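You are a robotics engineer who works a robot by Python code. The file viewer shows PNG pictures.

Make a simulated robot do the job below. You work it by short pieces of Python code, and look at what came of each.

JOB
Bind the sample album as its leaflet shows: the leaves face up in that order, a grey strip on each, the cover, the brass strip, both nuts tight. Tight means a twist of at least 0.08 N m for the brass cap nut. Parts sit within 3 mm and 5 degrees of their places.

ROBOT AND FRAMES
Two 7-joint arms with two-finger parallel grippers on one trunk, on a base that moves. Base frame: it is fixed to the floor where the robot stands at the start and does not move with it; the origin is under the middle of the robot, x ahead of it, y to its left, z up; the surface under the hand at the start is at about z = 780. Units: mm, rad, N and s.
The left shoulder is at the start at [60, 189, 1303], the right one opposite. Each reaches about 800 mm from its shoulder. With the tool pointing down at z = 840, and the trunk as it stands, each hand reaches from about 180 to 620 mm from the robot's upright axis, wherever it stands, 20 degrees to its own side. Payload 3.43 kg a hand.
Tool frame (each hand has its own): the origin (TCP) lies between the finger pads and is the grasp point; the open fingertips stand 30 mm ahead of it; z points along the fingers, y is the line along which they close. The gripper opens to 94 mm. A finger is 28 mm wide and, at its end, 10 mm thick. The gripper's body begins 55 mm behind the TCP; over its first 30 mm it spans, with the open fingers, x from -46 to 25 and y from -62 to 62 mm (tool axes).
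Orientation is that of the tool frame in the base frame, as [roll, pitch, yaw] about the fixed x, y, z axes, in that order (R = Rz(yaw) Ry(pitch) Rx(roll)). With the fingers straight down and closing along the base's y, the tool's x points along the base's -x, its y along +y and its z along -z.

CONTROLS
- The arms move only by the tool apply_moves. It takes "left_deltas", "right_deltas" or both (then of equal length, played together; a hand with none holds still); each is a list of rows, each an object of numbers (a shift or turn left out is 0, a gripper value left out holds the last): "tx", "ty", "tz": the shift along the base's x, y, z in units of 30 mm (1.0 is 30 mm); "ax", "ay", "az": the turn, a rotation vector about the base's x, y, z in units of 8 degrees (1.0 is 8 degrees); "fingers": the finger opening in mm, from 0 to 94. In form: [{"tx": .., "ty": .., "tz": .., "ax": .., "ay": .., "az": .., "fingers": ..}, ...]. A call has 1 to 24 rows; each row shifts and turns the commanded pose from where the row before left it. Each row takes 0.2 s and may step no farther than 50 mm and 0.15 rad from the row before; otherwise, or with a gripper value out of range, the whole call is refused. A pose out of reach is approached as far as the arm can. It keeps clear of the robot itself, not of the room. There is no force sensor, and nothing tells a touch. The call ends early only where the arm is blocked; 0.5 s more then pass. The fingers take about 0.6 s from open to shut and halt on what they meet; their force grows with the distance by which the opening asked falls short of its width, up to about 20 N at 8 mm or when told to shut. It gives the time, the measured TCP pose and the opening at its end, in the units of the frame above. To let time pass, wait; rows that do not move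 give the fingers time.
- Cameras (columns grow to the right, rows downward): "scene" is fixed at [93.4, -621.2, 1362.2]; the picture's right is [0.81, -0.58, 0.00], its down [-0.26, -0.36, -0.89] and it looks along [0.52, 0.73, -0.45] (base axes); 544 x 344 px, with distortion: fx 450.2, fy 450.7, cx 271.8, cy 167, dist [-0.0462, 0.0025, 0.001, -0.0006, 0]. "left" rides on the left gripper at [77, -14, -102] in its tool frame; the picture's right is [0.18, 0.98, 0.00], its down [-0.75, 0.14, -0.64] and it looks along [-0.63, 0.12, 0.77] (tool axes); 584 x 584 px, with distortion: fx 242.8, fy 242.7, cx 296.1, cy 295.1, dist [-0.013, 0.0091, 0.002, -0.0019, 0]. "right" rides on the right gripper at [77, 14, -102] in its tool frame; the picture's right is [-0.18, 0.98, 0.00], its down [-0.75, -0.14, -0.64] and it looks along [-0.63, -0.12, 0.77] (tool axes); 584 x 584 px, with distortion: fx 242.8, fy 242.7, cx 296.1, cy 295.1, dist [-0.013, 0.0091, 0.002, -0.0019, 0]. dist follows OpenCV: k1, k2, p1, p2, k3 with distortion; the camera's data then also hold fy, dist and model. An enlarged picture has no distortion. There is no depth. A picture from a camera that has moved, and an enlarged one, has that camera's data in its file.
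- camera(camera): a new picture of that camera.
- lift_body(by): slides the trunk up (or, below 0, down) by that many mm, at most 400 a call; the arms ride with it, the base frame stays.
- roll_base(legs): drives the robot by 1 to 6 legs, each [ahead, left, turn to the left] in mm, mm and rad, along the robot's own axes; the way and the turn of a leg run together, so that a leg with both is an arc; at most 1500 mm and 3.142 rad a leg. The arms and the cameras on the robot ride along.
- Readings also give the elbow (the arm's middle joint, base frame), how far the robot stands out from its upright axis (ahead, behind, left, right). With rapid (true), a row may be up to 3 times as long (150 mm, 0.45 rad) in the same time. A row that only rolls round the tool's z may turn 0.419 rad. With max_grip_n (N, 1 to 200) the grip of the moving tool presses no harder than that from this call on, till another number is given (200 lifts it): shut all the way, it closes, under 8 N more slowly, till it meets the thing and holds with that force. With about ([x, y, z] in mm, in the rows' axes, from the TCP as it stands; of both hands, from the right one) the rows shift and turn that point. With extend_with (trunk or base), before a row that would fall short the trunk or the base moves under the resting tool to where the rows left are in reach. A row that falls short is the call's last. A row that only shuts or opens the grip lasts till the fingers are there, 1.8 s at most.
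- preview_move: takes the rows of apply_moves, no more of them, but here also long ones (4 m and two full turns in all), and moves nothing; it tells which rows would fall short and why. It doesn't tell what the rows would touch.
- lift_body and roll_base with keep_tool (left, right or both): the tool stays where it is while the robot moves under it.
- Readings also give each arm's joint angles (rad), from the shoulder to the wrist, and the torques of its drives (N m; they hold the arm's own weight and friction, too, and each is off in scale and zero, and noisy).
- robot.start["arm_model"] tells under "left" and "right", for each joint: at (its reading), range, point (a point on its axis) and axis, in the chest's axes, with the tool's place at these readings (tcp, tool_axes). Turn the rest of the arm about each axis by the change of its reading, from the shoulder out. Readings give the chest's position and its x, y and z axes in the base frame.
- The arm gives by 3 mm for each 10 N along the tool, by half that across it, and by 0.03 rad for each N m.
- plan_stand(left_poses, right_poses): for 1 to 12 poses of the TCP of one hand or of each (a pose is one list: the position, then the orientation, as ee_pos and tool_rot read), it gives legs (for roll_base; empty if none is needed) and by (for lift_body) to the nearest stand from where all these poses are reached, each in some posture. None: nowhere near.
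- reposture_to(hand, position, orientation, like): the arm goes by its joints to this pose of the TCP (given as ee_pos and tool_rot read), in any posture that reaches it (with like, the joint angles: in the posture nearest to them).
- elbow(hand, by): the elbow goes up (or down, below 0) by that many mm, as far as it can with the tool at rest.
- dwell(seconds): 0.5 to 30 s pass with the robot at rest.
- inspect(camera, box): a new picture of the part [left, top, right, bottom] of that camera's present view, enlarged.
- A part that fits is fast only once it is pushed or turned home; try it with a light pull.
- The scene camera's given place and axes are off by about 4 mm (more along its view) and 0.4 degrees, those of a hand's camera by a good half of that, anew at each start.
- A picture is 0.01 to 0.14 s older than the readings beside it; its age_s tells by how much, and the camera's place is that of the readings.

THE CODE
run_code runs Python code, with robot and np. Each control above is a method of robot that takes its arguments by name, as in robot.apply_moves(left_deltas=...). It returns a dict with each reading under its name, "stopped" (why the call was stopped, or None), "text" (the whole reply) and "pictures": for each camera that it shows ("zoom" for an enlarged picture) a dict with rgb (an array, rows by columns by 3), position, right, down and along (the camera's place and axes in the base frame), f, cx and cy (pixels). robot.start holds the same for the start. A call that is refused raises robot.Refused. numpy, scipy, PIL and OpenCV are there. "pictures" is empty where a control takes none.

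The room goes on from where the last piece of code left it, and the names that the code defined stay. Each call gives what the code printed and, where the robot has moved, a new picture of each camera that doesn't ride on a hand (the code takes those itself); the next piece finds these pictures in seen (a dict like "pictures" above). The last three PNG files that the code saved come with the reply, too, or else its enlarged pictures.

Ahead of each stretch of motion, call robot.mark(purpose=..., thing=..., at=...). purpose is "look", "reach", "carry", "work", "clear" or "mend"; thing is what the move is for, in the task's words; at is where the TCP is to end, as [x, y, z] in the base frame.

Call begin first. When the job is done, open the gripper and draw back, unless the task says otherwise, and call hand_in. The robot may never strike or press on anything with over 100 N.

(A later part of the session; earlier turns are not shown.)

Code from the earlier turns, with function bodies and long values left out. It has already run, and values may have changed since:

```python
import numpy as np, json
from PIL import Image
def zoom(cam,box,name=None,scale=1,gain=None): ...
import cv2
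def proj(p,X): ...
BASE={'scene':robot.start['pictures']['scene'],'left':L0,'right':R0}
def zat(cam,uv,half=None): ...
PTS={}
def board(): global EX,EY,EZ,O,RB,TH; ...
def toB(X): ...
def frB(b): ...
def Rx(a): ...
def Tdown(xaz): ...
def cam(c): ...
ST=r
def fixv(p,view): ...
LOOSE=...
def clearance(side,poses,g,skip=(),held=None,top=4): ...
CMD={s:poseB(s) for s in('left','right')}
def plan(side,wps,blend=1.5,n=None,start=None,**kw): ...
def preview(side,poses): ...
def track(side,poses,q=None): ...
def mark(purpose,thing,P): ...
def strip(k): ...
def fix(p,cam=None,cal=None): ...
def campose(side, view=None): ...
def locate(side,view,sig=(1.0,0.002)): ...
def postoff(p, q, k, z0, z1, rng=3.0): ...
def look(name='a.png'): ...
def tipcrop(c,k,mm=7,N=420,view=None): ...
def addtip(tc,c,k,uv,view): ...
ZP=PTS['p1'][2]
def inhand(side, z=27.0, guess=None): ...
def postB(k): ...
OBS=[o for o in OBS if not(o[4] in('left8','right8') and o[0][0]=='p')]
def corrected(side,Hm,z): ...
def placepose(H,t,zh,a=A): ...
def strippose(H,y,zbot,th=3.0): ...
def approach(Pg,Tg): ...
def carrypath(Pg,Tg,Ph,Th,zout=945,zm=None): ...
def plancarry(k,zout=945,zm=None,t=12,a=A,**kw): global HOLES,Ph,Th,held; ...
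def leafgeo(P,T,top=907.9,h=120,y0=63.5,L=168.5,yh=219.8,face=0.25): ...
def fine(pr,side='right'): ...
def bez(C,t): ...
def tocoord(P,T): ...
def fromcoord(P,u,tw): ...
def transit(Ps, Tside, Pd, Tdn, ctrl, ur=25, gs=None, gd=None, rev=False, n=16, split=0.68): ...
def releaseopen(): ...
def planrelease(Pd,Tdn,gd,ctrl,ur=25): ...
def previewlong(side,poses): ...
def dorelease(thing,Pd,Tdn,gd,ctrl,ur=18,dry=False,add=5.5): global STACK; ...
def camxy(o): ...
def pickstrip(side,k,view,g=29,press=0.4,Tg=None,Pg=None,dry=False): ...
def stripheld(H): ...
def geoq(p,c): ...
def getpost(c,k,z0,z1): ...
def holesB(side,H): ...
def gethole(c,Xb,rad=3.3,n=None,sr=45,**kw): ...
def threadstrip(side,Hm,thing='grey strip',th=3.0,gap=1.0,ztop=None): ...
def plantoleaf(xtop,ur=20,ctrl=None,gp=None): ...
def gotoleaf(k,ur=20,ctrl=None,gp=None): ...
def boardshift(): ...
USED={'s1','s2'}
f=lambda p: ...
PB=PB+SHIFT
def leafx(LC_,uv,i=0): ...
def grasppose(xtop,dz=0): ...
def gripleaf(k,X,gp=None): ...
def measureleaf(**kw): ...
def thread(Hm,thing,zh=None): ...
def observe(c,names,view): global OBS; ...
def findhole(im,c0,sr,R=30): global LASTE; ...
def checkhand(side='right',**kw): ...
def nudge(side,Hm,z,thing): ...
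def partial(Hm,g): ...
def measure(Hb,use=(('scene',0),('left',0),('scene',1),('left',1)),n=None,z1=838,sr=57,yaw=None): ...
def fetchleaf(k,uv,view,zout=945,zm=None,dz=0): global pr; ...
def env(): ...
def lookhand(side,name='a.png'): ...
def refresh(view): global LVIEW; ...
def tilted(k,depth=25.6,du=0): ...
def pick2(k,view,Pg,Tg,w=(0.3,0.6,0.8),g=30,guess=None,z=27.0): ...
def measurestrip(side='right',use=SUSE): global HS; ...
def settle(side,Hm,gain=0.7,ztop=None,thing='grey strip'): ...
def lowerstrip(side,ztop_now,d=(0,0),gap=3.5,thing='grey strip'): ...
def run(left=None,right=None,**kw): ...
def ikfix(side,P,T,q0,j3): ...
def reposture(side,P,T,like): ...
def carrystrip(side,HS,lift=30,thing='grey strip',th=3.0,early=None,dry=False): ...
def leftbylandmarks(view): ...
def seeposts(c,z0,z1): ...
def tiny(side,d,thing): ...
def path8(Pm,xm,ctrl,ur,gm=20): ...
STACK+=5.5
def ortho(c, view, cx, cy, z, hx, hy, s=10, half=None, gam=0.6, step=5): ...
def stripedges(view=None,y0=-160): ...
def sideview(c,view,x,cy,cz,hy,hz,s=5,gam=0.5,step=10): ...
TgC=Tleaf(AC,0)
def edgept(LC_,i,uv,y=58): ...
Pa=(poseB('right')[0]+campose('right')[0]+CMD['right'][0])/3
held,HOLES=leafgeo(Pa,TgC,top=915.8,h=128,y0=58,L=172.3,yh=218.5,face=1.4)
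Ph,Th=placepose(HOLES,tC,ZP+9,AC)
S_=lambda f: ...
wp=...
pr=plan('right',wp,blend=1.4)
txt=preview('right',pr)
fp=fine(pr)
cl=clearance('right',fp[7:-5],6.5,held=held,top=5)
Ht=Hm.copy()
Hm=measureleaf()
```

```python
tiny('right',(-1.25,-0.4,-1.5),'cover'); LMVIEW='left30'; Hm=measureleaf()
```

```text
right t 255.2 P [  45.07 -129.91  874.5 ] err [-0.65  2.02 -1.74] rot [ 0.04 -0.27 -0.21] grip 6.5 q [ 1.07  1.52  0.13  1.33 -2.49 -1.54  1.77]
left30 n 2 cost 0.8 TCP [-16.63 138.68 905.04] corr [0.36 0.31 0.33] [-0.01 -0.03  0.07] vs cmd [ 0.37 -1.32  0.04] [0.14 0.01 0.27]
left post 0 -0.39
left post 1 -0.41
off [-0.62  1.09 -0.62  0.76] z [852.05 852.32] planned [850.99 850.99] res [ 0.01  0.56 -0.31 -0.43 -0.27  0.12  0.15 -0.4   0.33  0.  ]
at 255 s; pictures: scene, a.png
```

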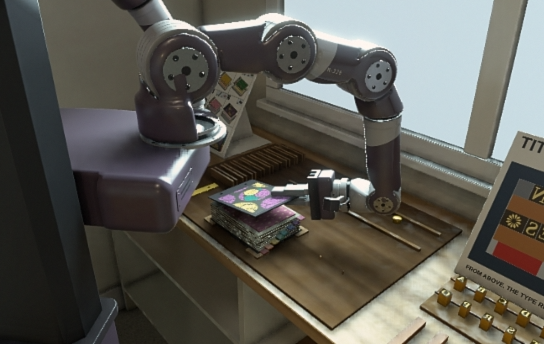

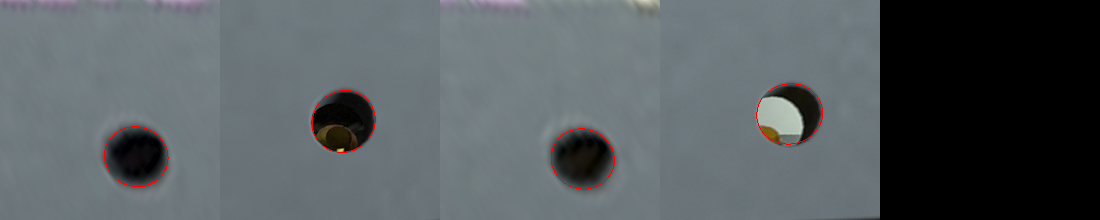

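```python
P,T=CMD['right']; d=np.array([0.1,-0.35,0])
pr=plan('right',[(P+d+[0,0,-1.2],T,None,.06),(P+d+[0,0,-7.4],T,None,.1)],blend=0.8)
mark('carry','cover',pr[-1][0]); run(right=pr); print(ST['right_joint torques'])
def postcrops(name='b.png',z=844):
    cam('left'); b=fix(BASE['left'],'left'); s_=fix(BASE['scene'],'scene'); ims=[]
    for c,bb,h in(('left',b,14),('scene',s_,9)):
        for k in(0,1):
            X=frB(PB[k]+[0,0,z]); p=zat(c,proj(bb,X)); q=fix(p); uv=proj(q,X); N=360; s=N/16/(p['f']/((X-q['position'])@q['along']))
            im=cv2.warpAffine(p['rgb'],np.array([[s,0,N/2-uv[0]*s],[0,s,N/2-uv[1]*s]]),(N,N),flags=cv2.INTER_CUBIC); ims.append((255*(im/255.)**0.65).astype(np.uint8))
    Image.fromarray(np.hstack(ims)).save(name)
postcrops(); LMVIEW='left31'; Hm=measureleaf()
```

```text
right t 256.2 P [  44.74 -131.28  867.2 ] err [-1.08  0.99 -1.64] rot [ 0.04 -0.27 -0.21] grip 6.5 q [ 1.07  1.55  0.12  1.3  -2.49 -1.55  1.77]
[-0.2, -16.92, -4.52, -0.9, 0.44, -1.59, 0.0]
left31 n 2 cost 0.6 TCP [-16.6  138.71 905.05] corr [0.3  0.32 0.33] [-0.01 -0.03  0.06] vs cmd [ 0.4  -1.29  0.05] [0.13 0.   0.28]
left post 0 -0.41
left post 1 -0.41
dropped scene 0
dropped left 0
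dropped scene 1
dropped left 1
off [-1.65 -1.81 -1.65 -1.7 ] z [843.59 843.59] planned [843.59 843.59] res [0. 0.]
at 256 s; pictures: scene, b.png, a.png
```

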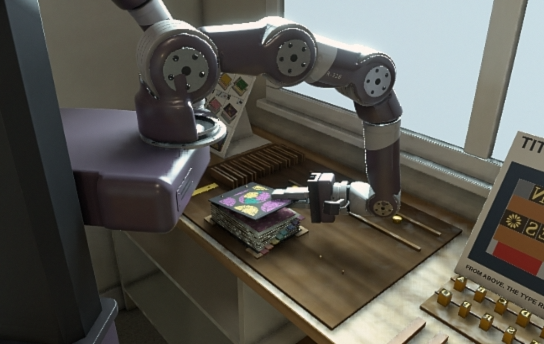

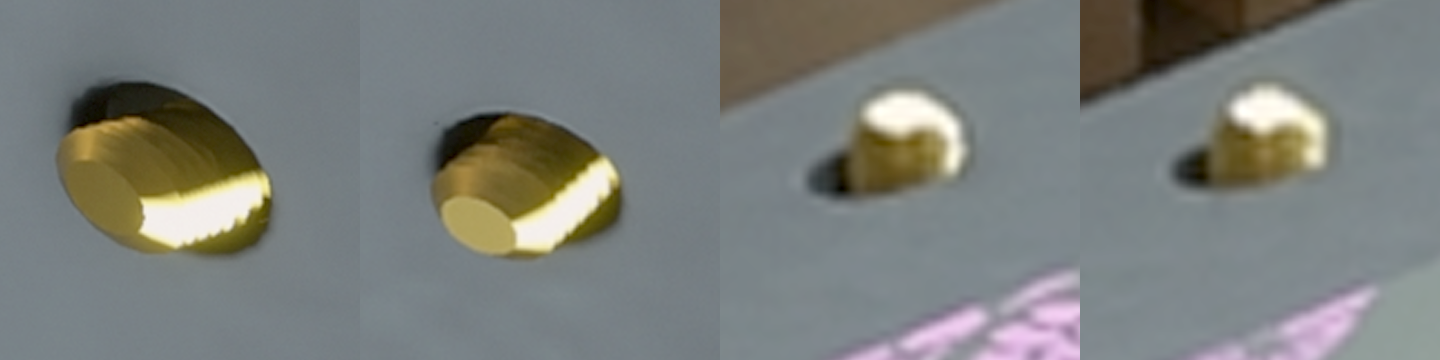

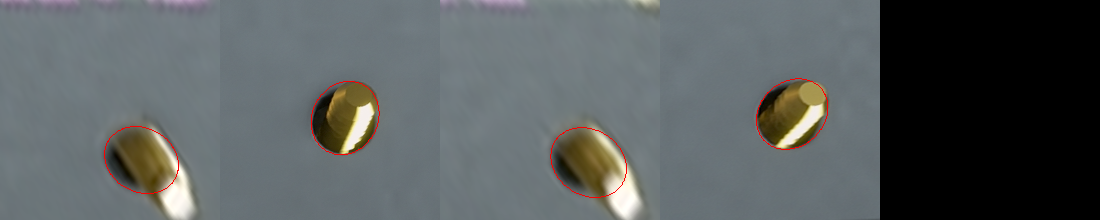

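```python
P,T=CMD['right']; d=np.array([0.35,-0.1,0])
pr=[(P+d+[0,0,-0.8],T,0),(P+d+[0,0,-2.6],T,0),(P+d+[0,0,-4.5],T,0)]
mark('carry','cover',pr[-1][0]); run(right=pr); print(ST['right_joint torques']); postcrops(z=842); look()
```

```text
right t 257.0 P [  44.83 -129.18  862.8 ] err [-1.33  3.19 -1.54] rot [ 0.17 -0.05 -0.  ] grip 6.5 q [ 1.07  1.57  0.12  1.28 -2.49 -1.55  1.77]
[-1.81, -17.08, -4.17, -0.98, 0.43, -1.13, 0.18]
at 257 s; pictures: scene, b.png, a.png
```

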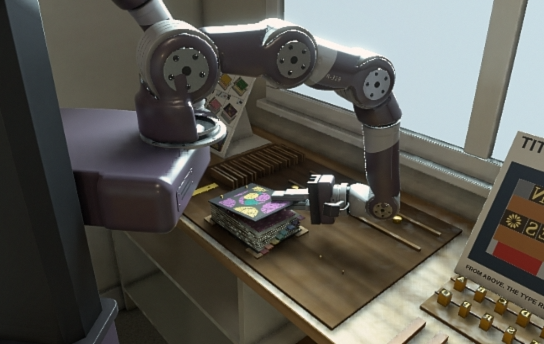

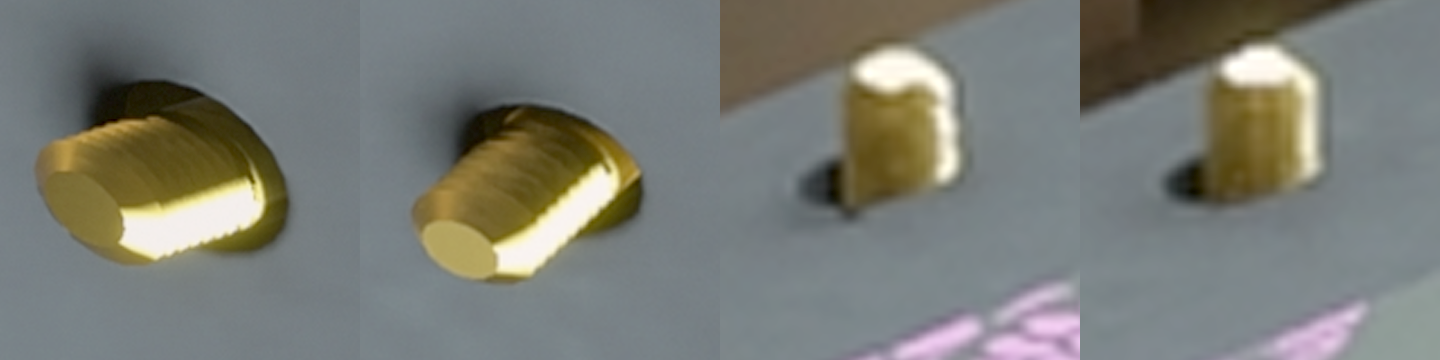

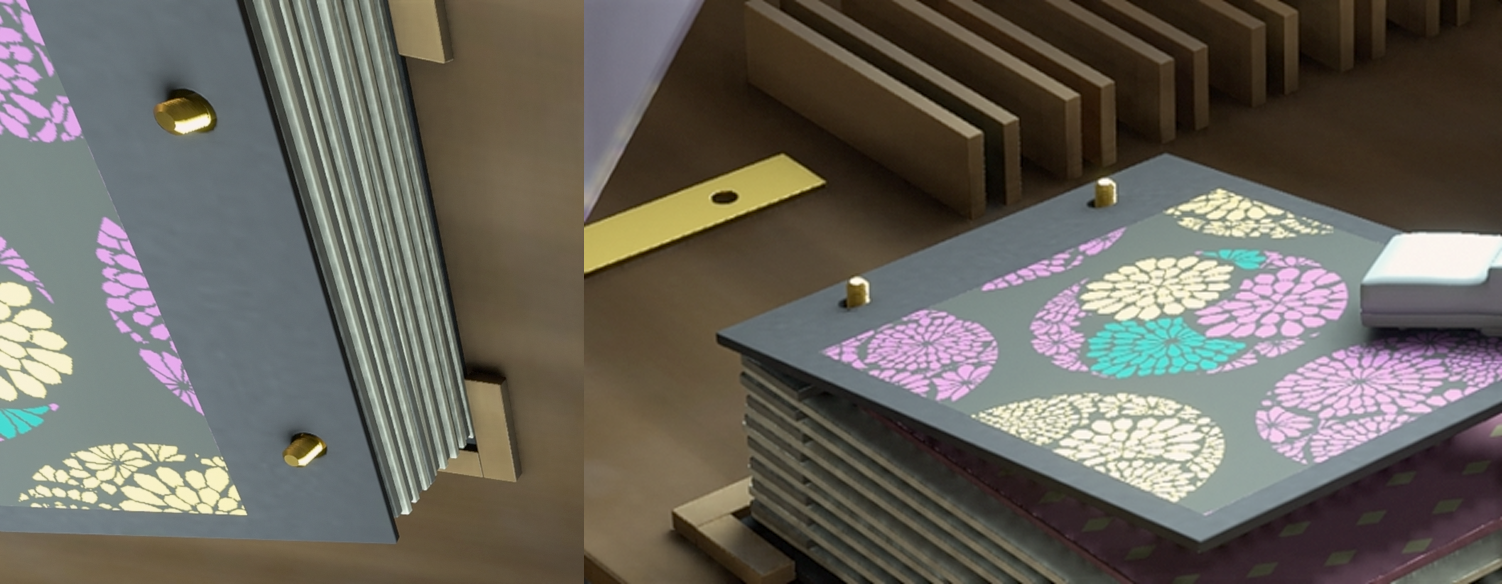

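```python
cam('scene')
i1,_,_,_=ortho('scene',None,257.5,-275,801.8,22,22,s=10); i2,_,_,_=ortho('left','left31',-16,138,789.85,70,18,s=5,step=10)
Image.fromarray(np.hstack([i1,np.rot90(i2)[:180].repeat(1,0) if False else cv2.resize(i2,(113,440))])).save('a.png')
Image.fromarray(np.ascontiguousarray(np.rot90(ortho('left','left31',-50,138,789.85,30,18,s=12,step=5)[0],0))).save('b.png')
print(strip('br'),toB(PTS['br1']),toB(PTS['br2']))
P,T=CMD['right']; print(releaseopen())
```

```text
(array([-14.66, 138.18, 789.81]), array([ 1.  , -0.01, -0.  ])) [-49.58 138.6  789.83] [ 20.25 137.77 789.79]
19
at 257 s; pictures: a.png, b.png
```

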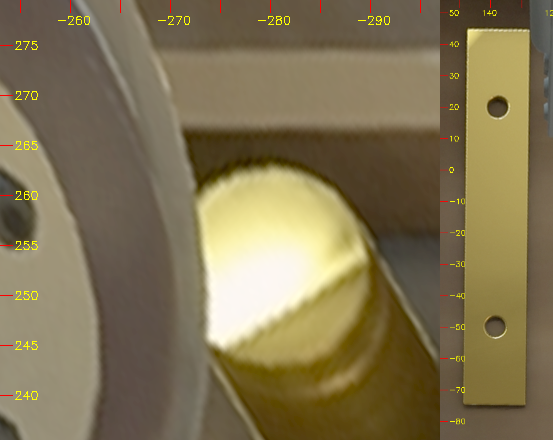

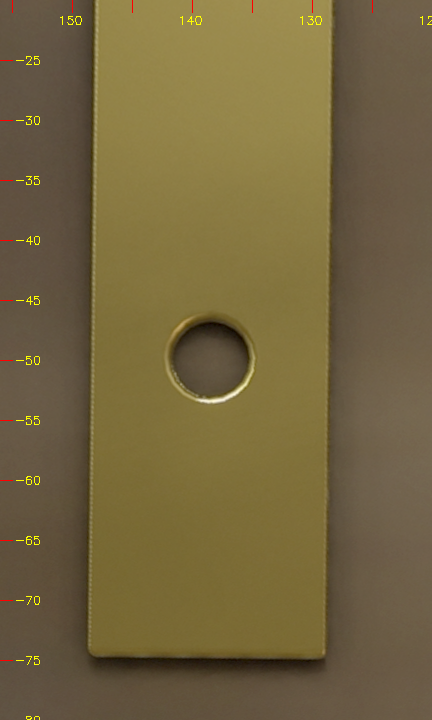

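```python
P,T=CMD['right']; P0=P+[0,-0.5,-0.8]; g=19; Pb=P0+[0,-76,1]
N2=np.array([257.,-275.5,862]); TN=Tdown(180)
STACK0=STACK
def pathn(Pm,xm,ctrl,ur):
    wp=[(Pb,T,g,.55)]+transit(Pb,T,np.array(Pm,float),Tdown(xm),[np.array(c,float) for c in ctrl],ur,g,30)+[(N2+[-15,0,14],TN,36),(N2,TN,36,.6)]
    return plan('right',wp,blend=1.5,start=(P0,T,g),w=0.142)
for Pm,xm,ctrl,ur in [((165,-265,900),195,[(52,-245,900),(120,-262,920)],27),((150,-255,900),195,[(52,-245,900),(110,-255,920)],22)]:
    pr=pathn(Pm,xm,ctrl,ur); tr=track('right',pr)
    print(len(pr),previewlong('right',[(P0,T,0)]+pr)); print(np.round(tr[::3,[4,5,6,7]].T,2))
    print(clearance('right',[p[:2] for p in pr],[p[2] for p in pr],top=5))
```

```text
24 every row is in reach
[[-2.51 -2.64 -2.56 -2.24 -1.49 -0.4   0.08 -0.  ]
 [-1.56 -1.64 -1.19 -0.74 -0.49 -0.57 -0.04  0.46]
 [ 1.78  1.8   1.61  1.25  0.56 -0.31 -0.59 -0.27]
 [ 0.    0.    0.    0.    0.    0.    0.    0.  ]]
[(('finger', 'stack'), np.float64(3.2), 0), (('tip', 'stack'), np.float64(3.7), 0), (('tip', 'nut2'), np.float64(28.4), 23), (('body', 'stack'), np.float64(28.4), 0), (('body', 'board'), np.float64(31.7), 0)]
23 every row is in reach
[[-2.51 -2.64 -2.56 -2.24 -1.46 -0.22 -0.01 -0.  ]
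 [-1.56 -1.64 -1.17 -0.7  -0.43 -0.43  0.2   0.54]
 [ 1.78  1.8   1.62  1.27  0.59 -0.38 -0.45 -0.21]
 [ 0.    0.    0.    0.    0.    0.    0.    0.  ]]
[(('finger', 'stack'), np.float64(3.2), 0), (('tip', 'stack'), np.float64(3.7), 0), (('tip', 'nut2'), np.float64(28.4), 22), (('body', 'stack'), np.float64(28.5), 0), (('body', 'board'), np.float64(31.7), 0)]
at 257 s; pictures: scene
```

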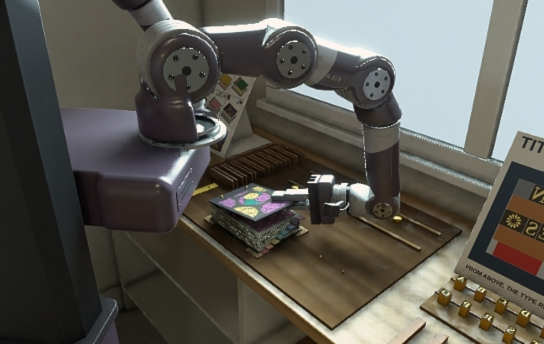

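```python
pr=pathn((165,-265,900),195,[(52,-245,900),(120,-262,920)],27)
mark('clear','cover',Pb); run(right=[(P0,T,0),(P0,T,13),(P0,T,g)],quiet=True)
txt=preview('right',pr); print(txt)
if 'every row' in txt:
    run(right=pr[:4],quiet=True) if False else None
    mark('reach','cap nut',N2); run(right=pr); STACK=837.6
look(); cam('right'); zoom('right',[200,120,400,340],'b.png',1.3,0.6)
```

```text
every row is in reach
right t 264.0 P [ 255.48 -273.35  858.1 ] err [-1.52  2.15 -3.9 ] rot [-0.21  0.11 -0.02] grip 35.8 q [ 0.95  0.94  0.69  0.83 -0.01  0.67 -0.2 ]
at 264 s; pictures: scene, a.png, b.png
```

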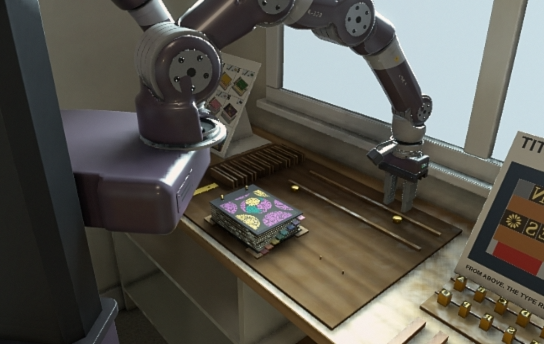

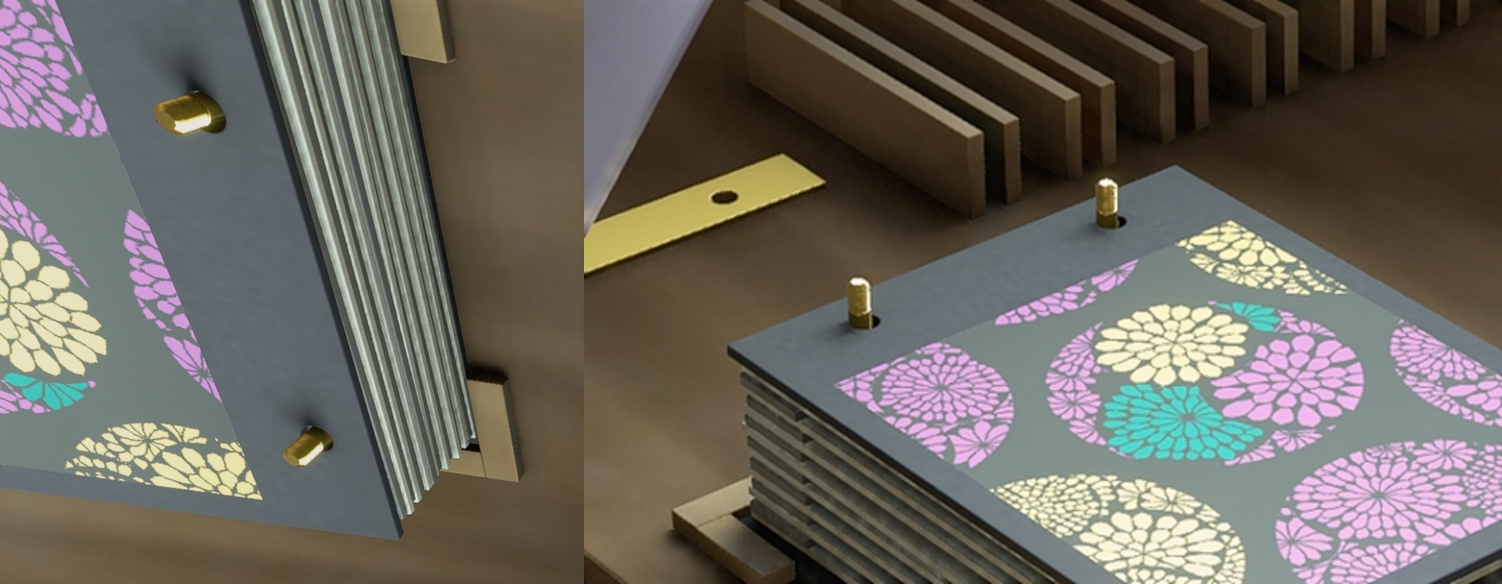

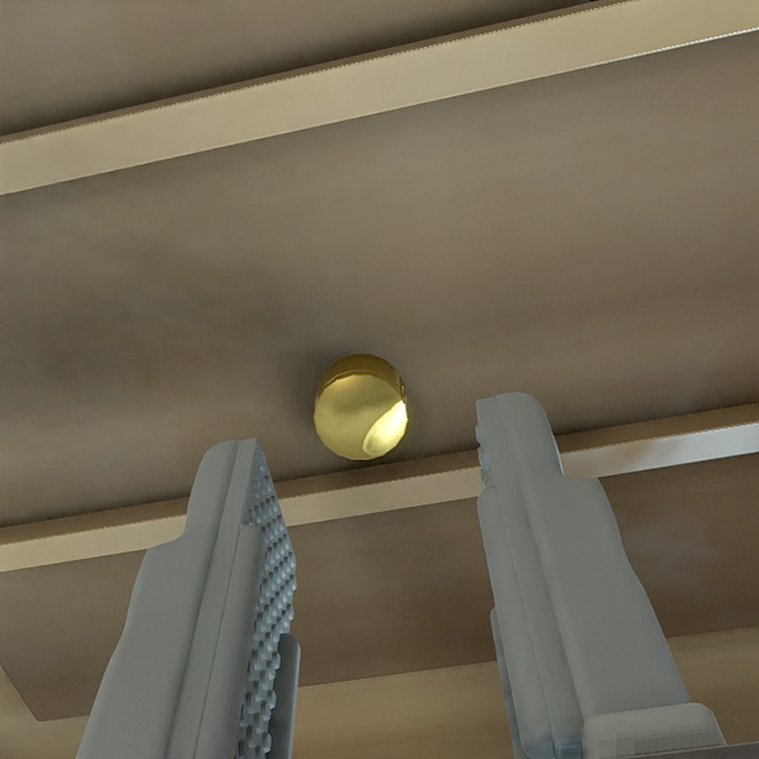

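```python
leftbylandmarks('left32'); 
print(ST['left_joint torques'])
r=pickstrip('left','br','left32',g=30,press=0.6); print(ST['left_joint torques'])
HS=checkhand('left',z=28.0); print(HS)
```

```text
left32 n 2 cost 0.7 TCP [-16.53 138.7  904.99] corr [0.28 0.34 0.41] [-0.02 -0.03  0.07] vs cmd [ 0.47 -1.3  -0.01] [0.14 0.01 0.27]
left post 0 -0.46
left post 1 -0.43
[-0.71, -15.32, -8.21, -3.5, 0.1, -0.05, -0.09]
9 every row is in reach [(('wrist', 'lefthand'), np.float64(-51.5), 3), (('cam', 'lefthand'), np.float64(-47.8), 0), (('finger', 'lefthand'), np.float64(-36.6), 3), (('body', 'lefthand'), np.float64(-34.7), 0), (('body', 'leftwrist'), np.float64(-29.7), 0)]
left t 266.6 P [-16.66 137.19 817.  ] err [-1.99 -0.99 -0.25] rot [-0.15  0.17 -0.03] grip 18.9 q [-0.67  1.07  0.52  1.06  0.01  0.49 -0.09]
[-0.98, -15.45, -7.58, -3.39, 0.06, -0.03, -0.06]
in hand [ 35.18   0.    28.   -35.23  -0.04  28.  ] spacing 70.42 z by spacing 26.99
[[ 35.5   -0.11  26.99]
 [-34.37  -0.15  26.99]]
at 267 s; pictures: scene, a.png
```

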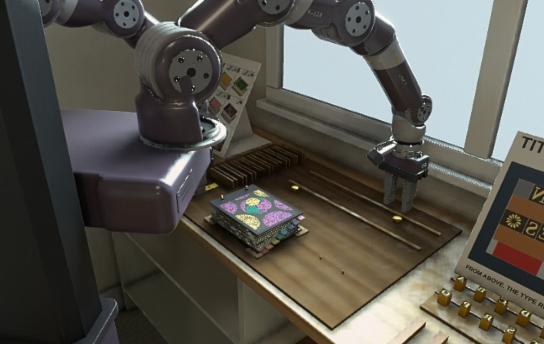

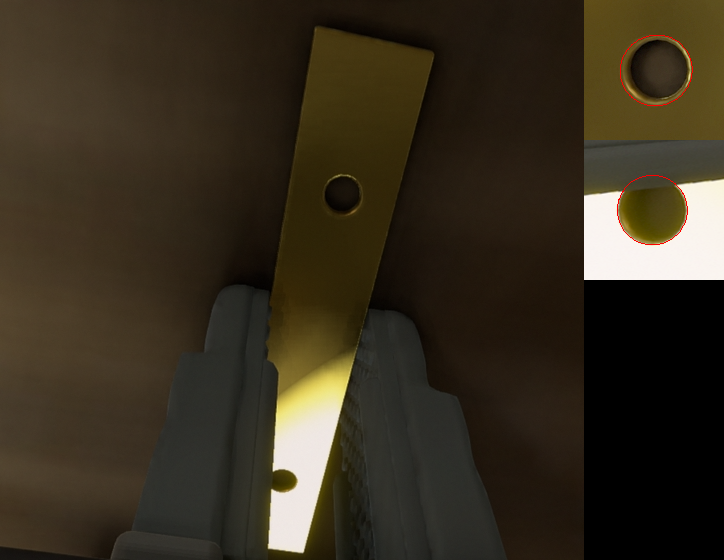

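```python
USED.add('br'); LOOSE.pop('lefthand'); LOOSE.pop('leftwrist')
HS=np.array([[35.35,-0.05,27.5],[-34.55,-0.1,27.5]])
P,T=CMD['left']; Ps,Ts=strippose(HS,22,ZP+5,2.0); print(Ps)
wp=[(P+[0,0,30],T,None,.4),(np.array([-8,85,Ps[2]+10]),Ts),(Ps+[0,8,3],Ts,None,.7),(Ps,Ts,None,.3)]
pr=plan('left',wp,blend=1.5); txt=preview('left',pr); cl=clearance('left',fine(pr,'left')[3:],19,held=stripheld(HS),top=4); print(len(pr),txt,cl)
if 'every row' in txt and cl[0][1]>3:
    mark('carry','brass strip',Ps); run(left=pr); cam('left'); cam('scene')
    tc0=tipcrop('left',0); tc1=tipcrop('left',1); HS2=checkhand('left',z=27.5); a_=np.array(Image.open('a.png'))
    Image.fromarray(np.hstack([tc0[0],tc1[0]])).save('b.png'); zoom('scene',[190,160,280,217],'c.png',2,0.7)
```

```text
[  0.25  19.97 882.2 ]
8 every row is in reach [(('held', 'post2'), np.float64(9.3), 12), (('held', 'post1'), np.float64(9.4), 12), (('held', 'fences'), np.float64(9.9), 0), (('held', 'stack'), np.float64(14.1), 12)]
left t 268.7 P [ -0.49  20.71 882.8 ] err [-0.74  0.74  0.6 ] rot [ 0.03  0.06 -0.14] grip 18.9 q [-0.92  0.95  0.47  1.1   0.    0.61  0.17]
in hand [ 35.46  -0.09  27.5  -34.85  -0.07  27.5 ] spacing 70.32 z by spacing 26.68
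at 269 s; pictures: scene, a.png, b.png, c.png
```

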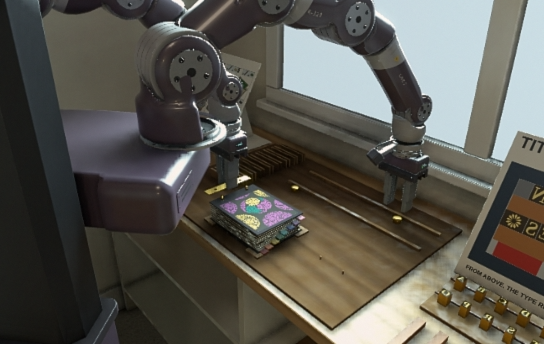

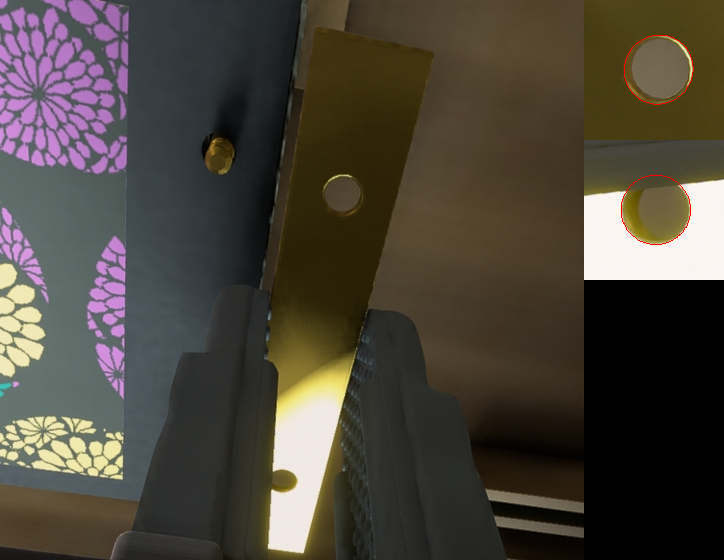

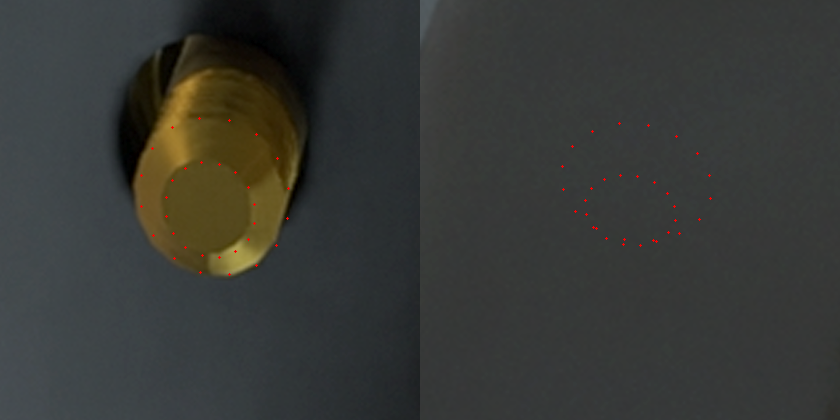

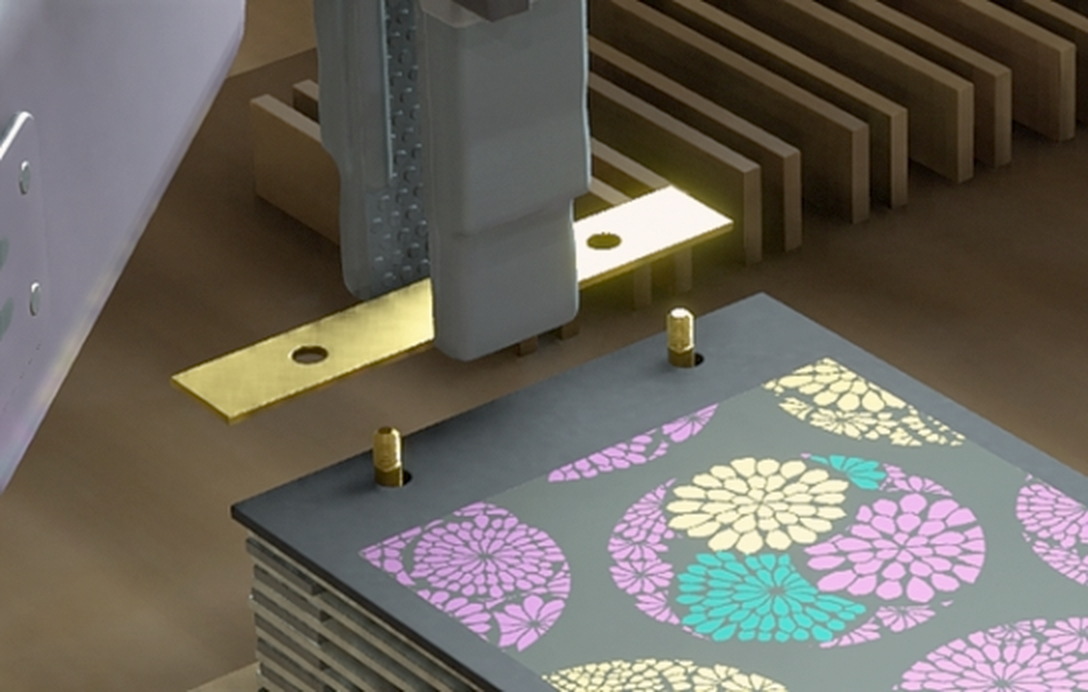

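```python
def brassholes(view,tipuv=None,tc=None,z0=838,z1=839.6):
    global OBS
    OBS=[o for o in OBS if o[4]!=view]
    if tipuv is not None: addtip(tc,'left',0,tipuv,view); P,T=locate('left',view)
    else: P,T=campose('left')
    X=P+HS@T.T; X=X[np.argsort(X[:,0])]; print('hand',(X-PB).ravel())
    ims=[];rays=[]
    for k in(0,1):
        # post's sideways place in the scene camera, from its threaded end
        b=fix(BASE['scene'],'scene'); p=zat('scene',proj(b,frB(PB[k]+[0,0,843]))); o_,n_,r_,vis=postoff(p,fix(p),k,z0,845.5)
        (o,d),im,_=gethole('scene',X[k],rad=3.5,sr=45); ims+= [im,cv2.resize(vis,(220,220))]; e=LASTE
        o=toB(o-o_*n_); d=RB.T@d; nn=np.array([-d[1],d[0],0]); nn/=np.linalg.norm(nn)
        print(k,'post off %.2f r %.2f'%(o_,r_),'lateral (seen-hand) %.2f'%((o-X[k])@nn),nn[:2],'vertical %.2f'%((o-X[k])@np.cross(d,nn)),np.cross(d,nn),None if e is None else e[1])
    Image.fromarray(np.hstack(ims)).save('a.png'); return X
X=brassholes('left33',(206,207),tc0); print(CMD['left'][0])
```

```text
left33 n 1 cost 0.0 TCP [ -0.33  21.7  882.86] corr [0.12 0.07 0.05] [-0.  0.  0.] vs cmd [-0.58  1.73  0.66] [-0.05  0.07 -0.04]
hand [ -0.63  23.73 855.41  -0.6   23.68 855.32]
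0 post off -0.20 r 2.55 lateral (seen-hand) -0.18 [-0.84  0.55] vertical -1.35 [0.27 0.41 0.87] (63.182559967041016, 64.59068298339844)
1 post off -0.24 r 2.55 lateral (seen-hand) -0.28 [-0.8  0.6] vertical -1.26 [0.28 0.38 0.88] (59.793983459472656, 64.22986602783203)
[  0.25  19.97 882.2 ]
at 269 s; pictures: a.png
```

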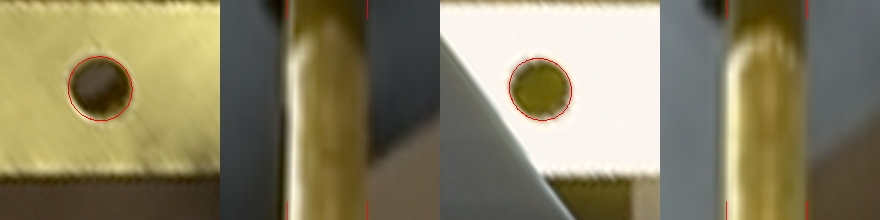

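```python
P,T=CMD['left']; Pa=P+[0.3,-23.65,-0.8]; Pb=Pa+[0,0,-1.4]
pr=plan('left',[(Pa,T,None,.25),(Pb,T,None,.08)],blend=0.8); mark('carry','brass strip',Pb); run(left=pr)
cam('left'); cam('scene'); tc0=tipcrop('left',0); Image.fromarray(tc0[0]).resize((630,630),Image.BICUBIC).save('b.png'); X=brassholes('left34')
```

```text
left t 269.7 P [ -0.59  -2.17 878.6 ] err [-1.14  1.51 -1.4 ] rot [ 0.03  0.06 -0.14] grip 18.9 q [-0.97  0.98  0.46  1.07  0.    0.63  0.22]
hand [ -0.01  -0.07 851.17   0.02  -0.26 851.21]
0 post off -0.30 r 2.30 lateral (seen-hand) -10.53 [-0.82  0.57] vertical 5.12 [0.28 0.41 0.87] None
1 post off 1.86 r 2.60 lateral (seen-hand) -1.99 [-0.79  0.61] vertical -0.03 [0.29 0.38 0.88] (59.936283111572266, 64.8216323852539)
at 270 s; pictures: scene, b.png, a.png
```

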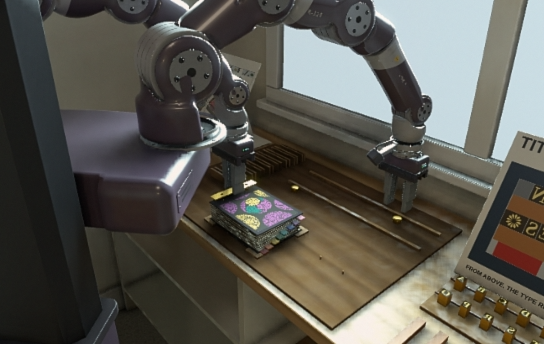

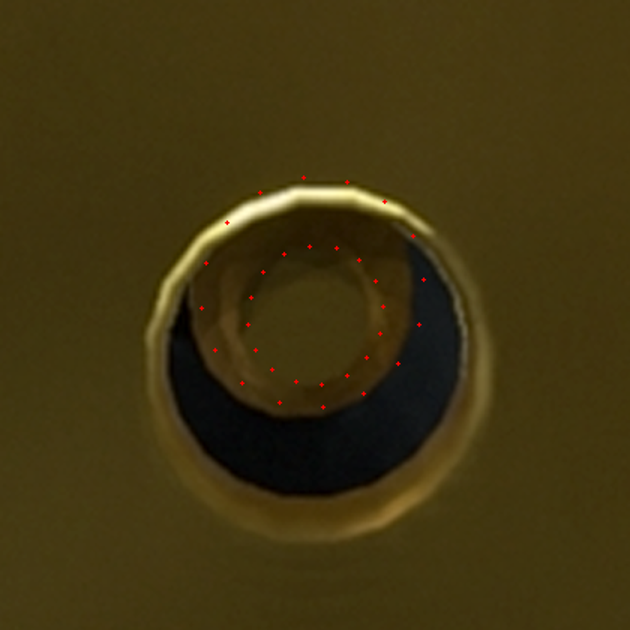

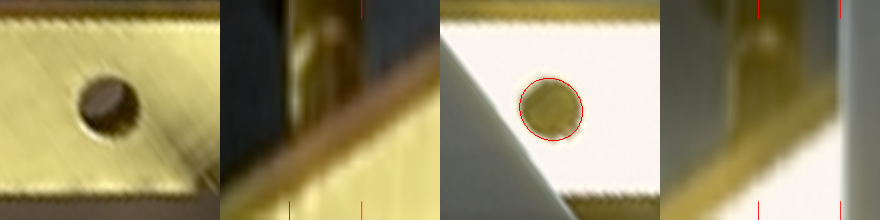

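```python
P,T=CMD['left']; print(ST['left_joint torques'])
pr=plan('left',[(P+[0,-0.1,-5],T,None,.08),(P+[0,-0.1,-11.0],T,None,.08)],blend=0.6); mark('carry','brass strip',pr[-1][0]); run(left=pr); print(ST['left_joint torques'])
lookhand('left'); print(campose('left')[0]); zoom('scene',[205,172,265,210],'c.png',2,0.7)
```

```text
[-0.5, -16.15, -8.41, -3.51, 0.18, -0.11, -0.19]
left t 270.9 P [  0.09  -4.55 869.6 ] err [-0.46 -0.77  0.6 ] rot [-0.02 -0.23 -0.03] grip 19.4 q [-0.97  1.    0.46  1.06 -0.    0.62  0.23]
[-1.14, -14.25, -7.09, -3.52, 0.12, -0.19, -0.03]
[  0.33  -2.64 868.61]
at 271 s; pictures: scene, a.png, c.png
```

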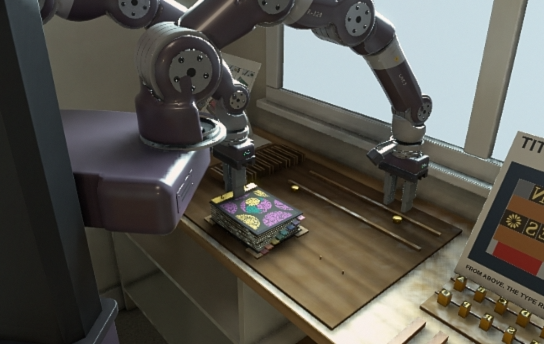

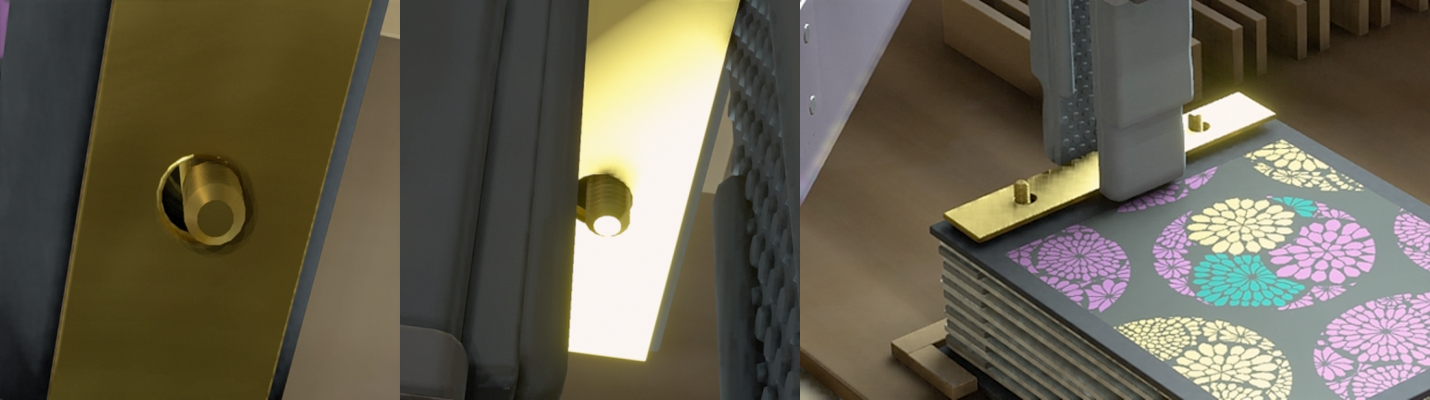

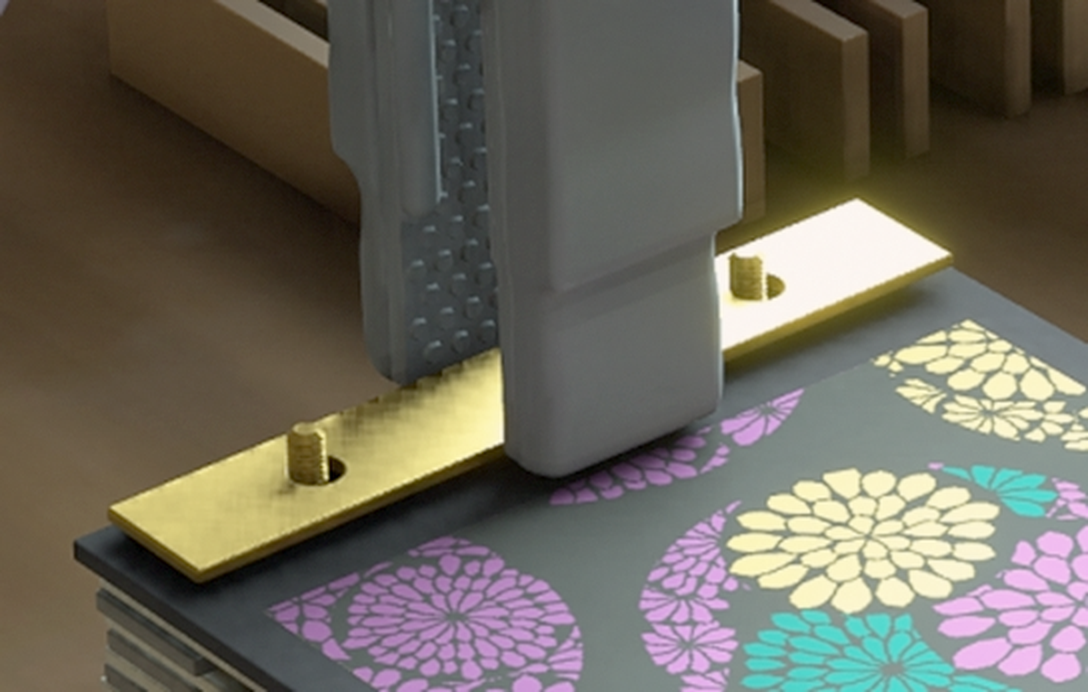

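```python
def overlay(c,items,center,mm=10,N=500,view=None,gam=0.8):
    X=frB(center); b=fix(BASE[c],c); p=zat(c,proj(b,X)); q=fixv(p,view) if view else fix(p); uv=proj(q,X); s=N/(2*mm)/(p['f']/((X-q['position'])@q['along']))
    im=cv2.warpAffine(p['rgb'],np.array([[s,0,N/2-uv[0]*s],[0,s,N/2-uv[1]*s]]),(N,N),flags=cv2.INTER_CUBIC); im=(255*(im/255.)**gam).astype(np.uint8)
    ang=np.linspace(0,6.283,24,endpoint=False)
    for C,r_,col in items:
        for u in proj(q,frB(C)+np.stack([r_*np.cos(ang),r_*np.sin(ang),0*ang],1)): cv2.circle(im,tuple(np.round((u-uv)*s+N/2).astype(int).tolist()),1,col,-1)
    return im
cam('scene')
ims=[overlay('scene',[(PB[k]+[0,0,ZP],1.5,(255,0,0)),(PB[k]+[0,0,839.6],3.5,(0,0,255))],PB[k]+[0,0,843],gam=1.3) for k in(0,1)]
tc=tipcrop('left',0,N=500)
Image.fromarray(np.hstack(ims+[tc[0]])).save('a.png')
HS2=checkhand('left',z=27.5) if False else inhand('left',z=27.5)[0]
```

```text
in hand [ 35.21   0.75  27.5  -34.73   0.13  27.5 ] spacing 69.94 z by spacing 27.37
at 271 s; pictures: a.png
```

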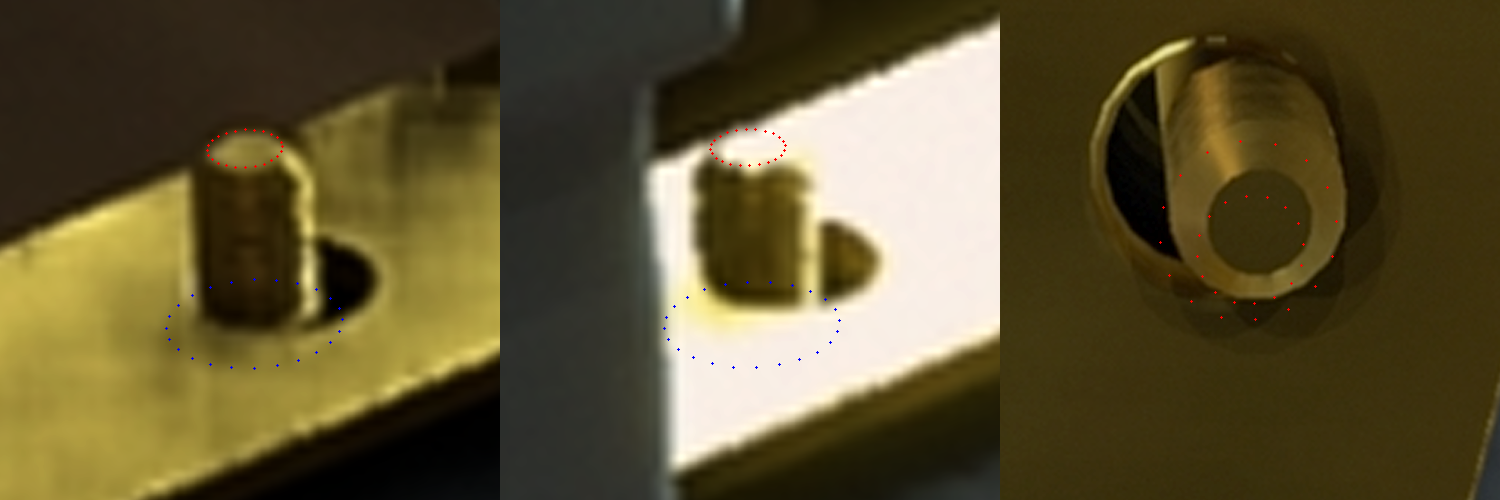

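```python
P,T=CMD['left']; d=np.array([-1.2,1.3,0.0]); robot.mark(purpose='mend',thing='brass strip',at=[float(x) for x in frB(P+d)])
run(left=[(P+d*0.5+[0,0,0.6],T,0),(P+d+[0,0,0.3],T,0),(P+d+[0,0,-0.3],T,0)]); print(ST['left_joint torques'])
def brasscheck():
    cam('scene'); cam('left')
    ims=[overlay('scene',[(PB[k]+[0,0,ZP],1.5,(255,0,0)),(PB[k]+[0,0,839.6],3.5,(0,0,255))],PB[k]+[0,0,843],gam=1.3) for k in(0,1)]
    Image.fromarray(np.hstack(ims+[tipcrop('left',0,N=500)[0]])).save('a.png')
brasscheck()
```

```text
left t 271.5 P [ -0.8   -3.36 870.2 ] err [-0.15 -0.88  1.5 ] rot [-0.09 -0.11 -0.03] grip 19.4 q [-0.97  1.    0.46  1.06  0.    0.61  0.22]
[-0.78, -15.32, -6.77, -2.76, 0.08, 0.25, 0.06]
at 272 s; pictures: scene, a.png
```

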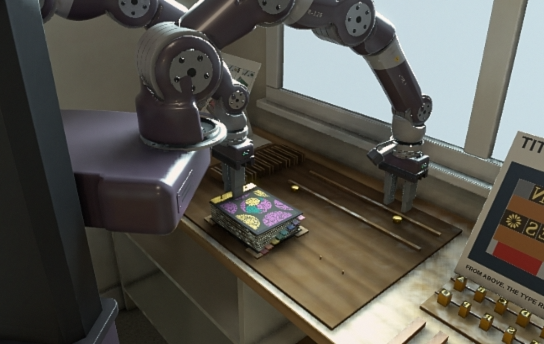

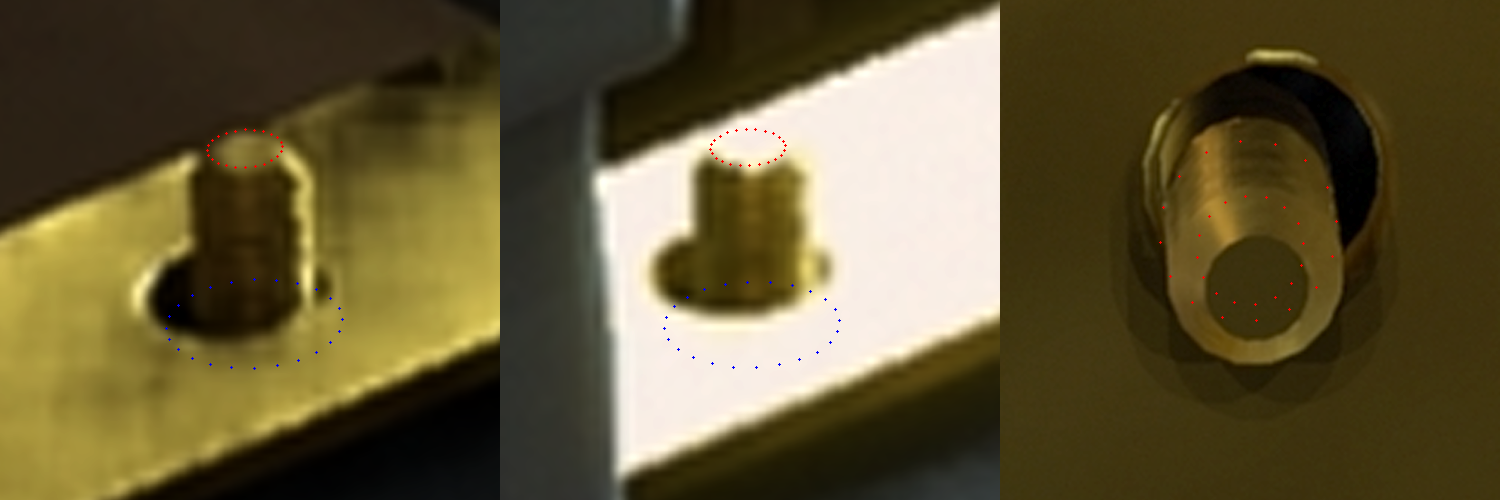

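```python
P,T=CMD['left']; d=np.array([0.15,-0.1,-1.5]); mark('carry','brass strip',P+d)
run(left=[(P+d*0.6,T,0),(P+d,T,0)]); print(ST['left_joint torques']); brasscheck()
```

```text
left t 272.2 P [ -1.43  -2.6  868.5 ] err [-0.93 -0.02  1.3 ] rot [-0.02 -0.11 -0.03] grip 19.4 q [-0.97  1.    0.46  1.06  0.    0.61  0.22]
[-1.39, -14.34, -7.06, -3.33, 0.32, 0.52, -0.01]
at 272 s; pictures: scene, a.png
```

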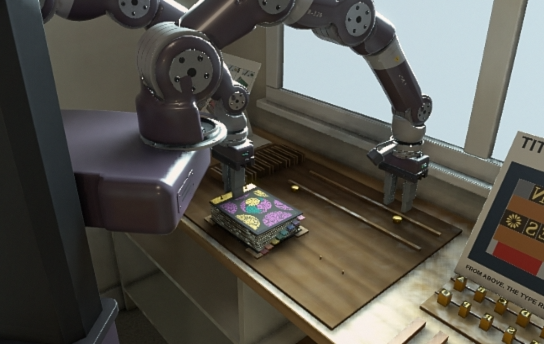

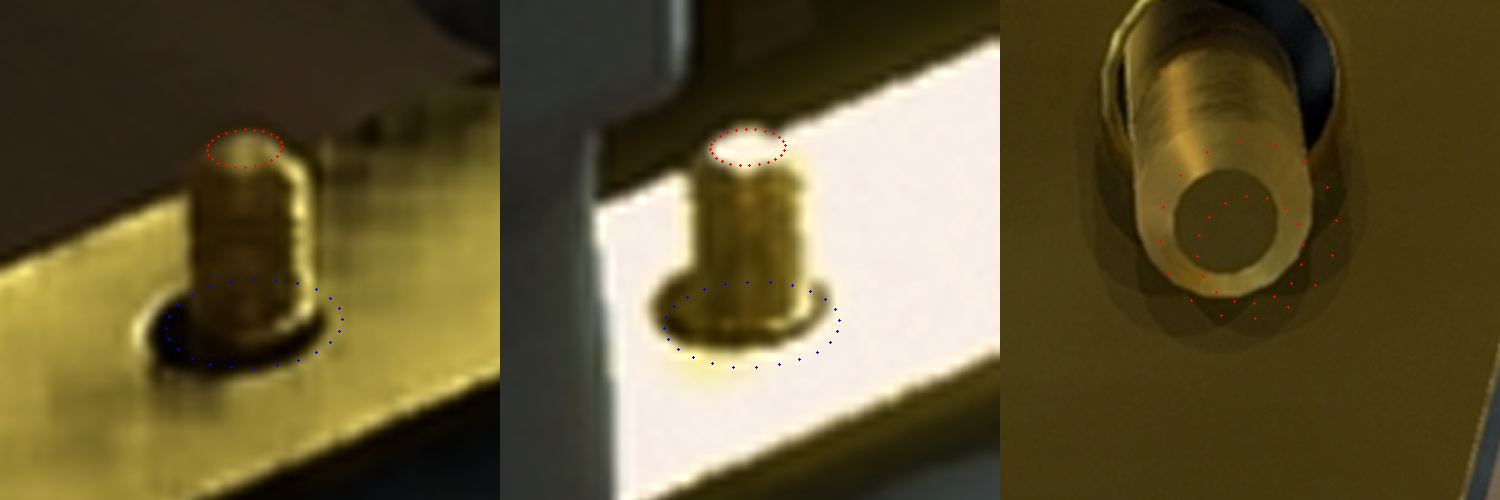

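```python
P,T=CMD['left']; PL=np.array([-17.,168,895]); TL=Rx(-25)@Tdown(180)
op=[(P+[0,0,0.3],T,24),(P+[0,0,0.6],T,29)]
pr=plan('left',[(P+[0,0,32],T,29,.5),(np.array([-8,80,912.]),Rx(-10)@Tdown(180),29),(PL,TL,29,.7)],blend=1.5,start=(op[-1][0],T,29))
STACK=839.6; txt=preview('left',op+pr); cl=clearance('left',[p[:2] for p in pr],29,top=4); print(len(pr),txt,cl)
if 'every row' in txt:
    mark('clear','brass strip',PL); run(left=op,quiet=True); run(left=pr); look()
```

```text
9 every row is in reach [(('tip', 'stack'), np.float64(3.9), 0), (('tip', 'post1'), np.float64(20.9), 0), (('tip', 'post2'), np.float64(21.7), 0), (('finger', 'post1'), np.float64(31.5), 0)]
left t 275.7 P [-17.84 168.94 895.7 ] err [-0.84  0.94  0.7 ] rot [ 0.1  -0.23 -0.42] grip 29.3 q [-0.42  0.95  0.52  1.05  0.56  0.85 -0.76]
at 276 s; pictures: scene, a.png
```

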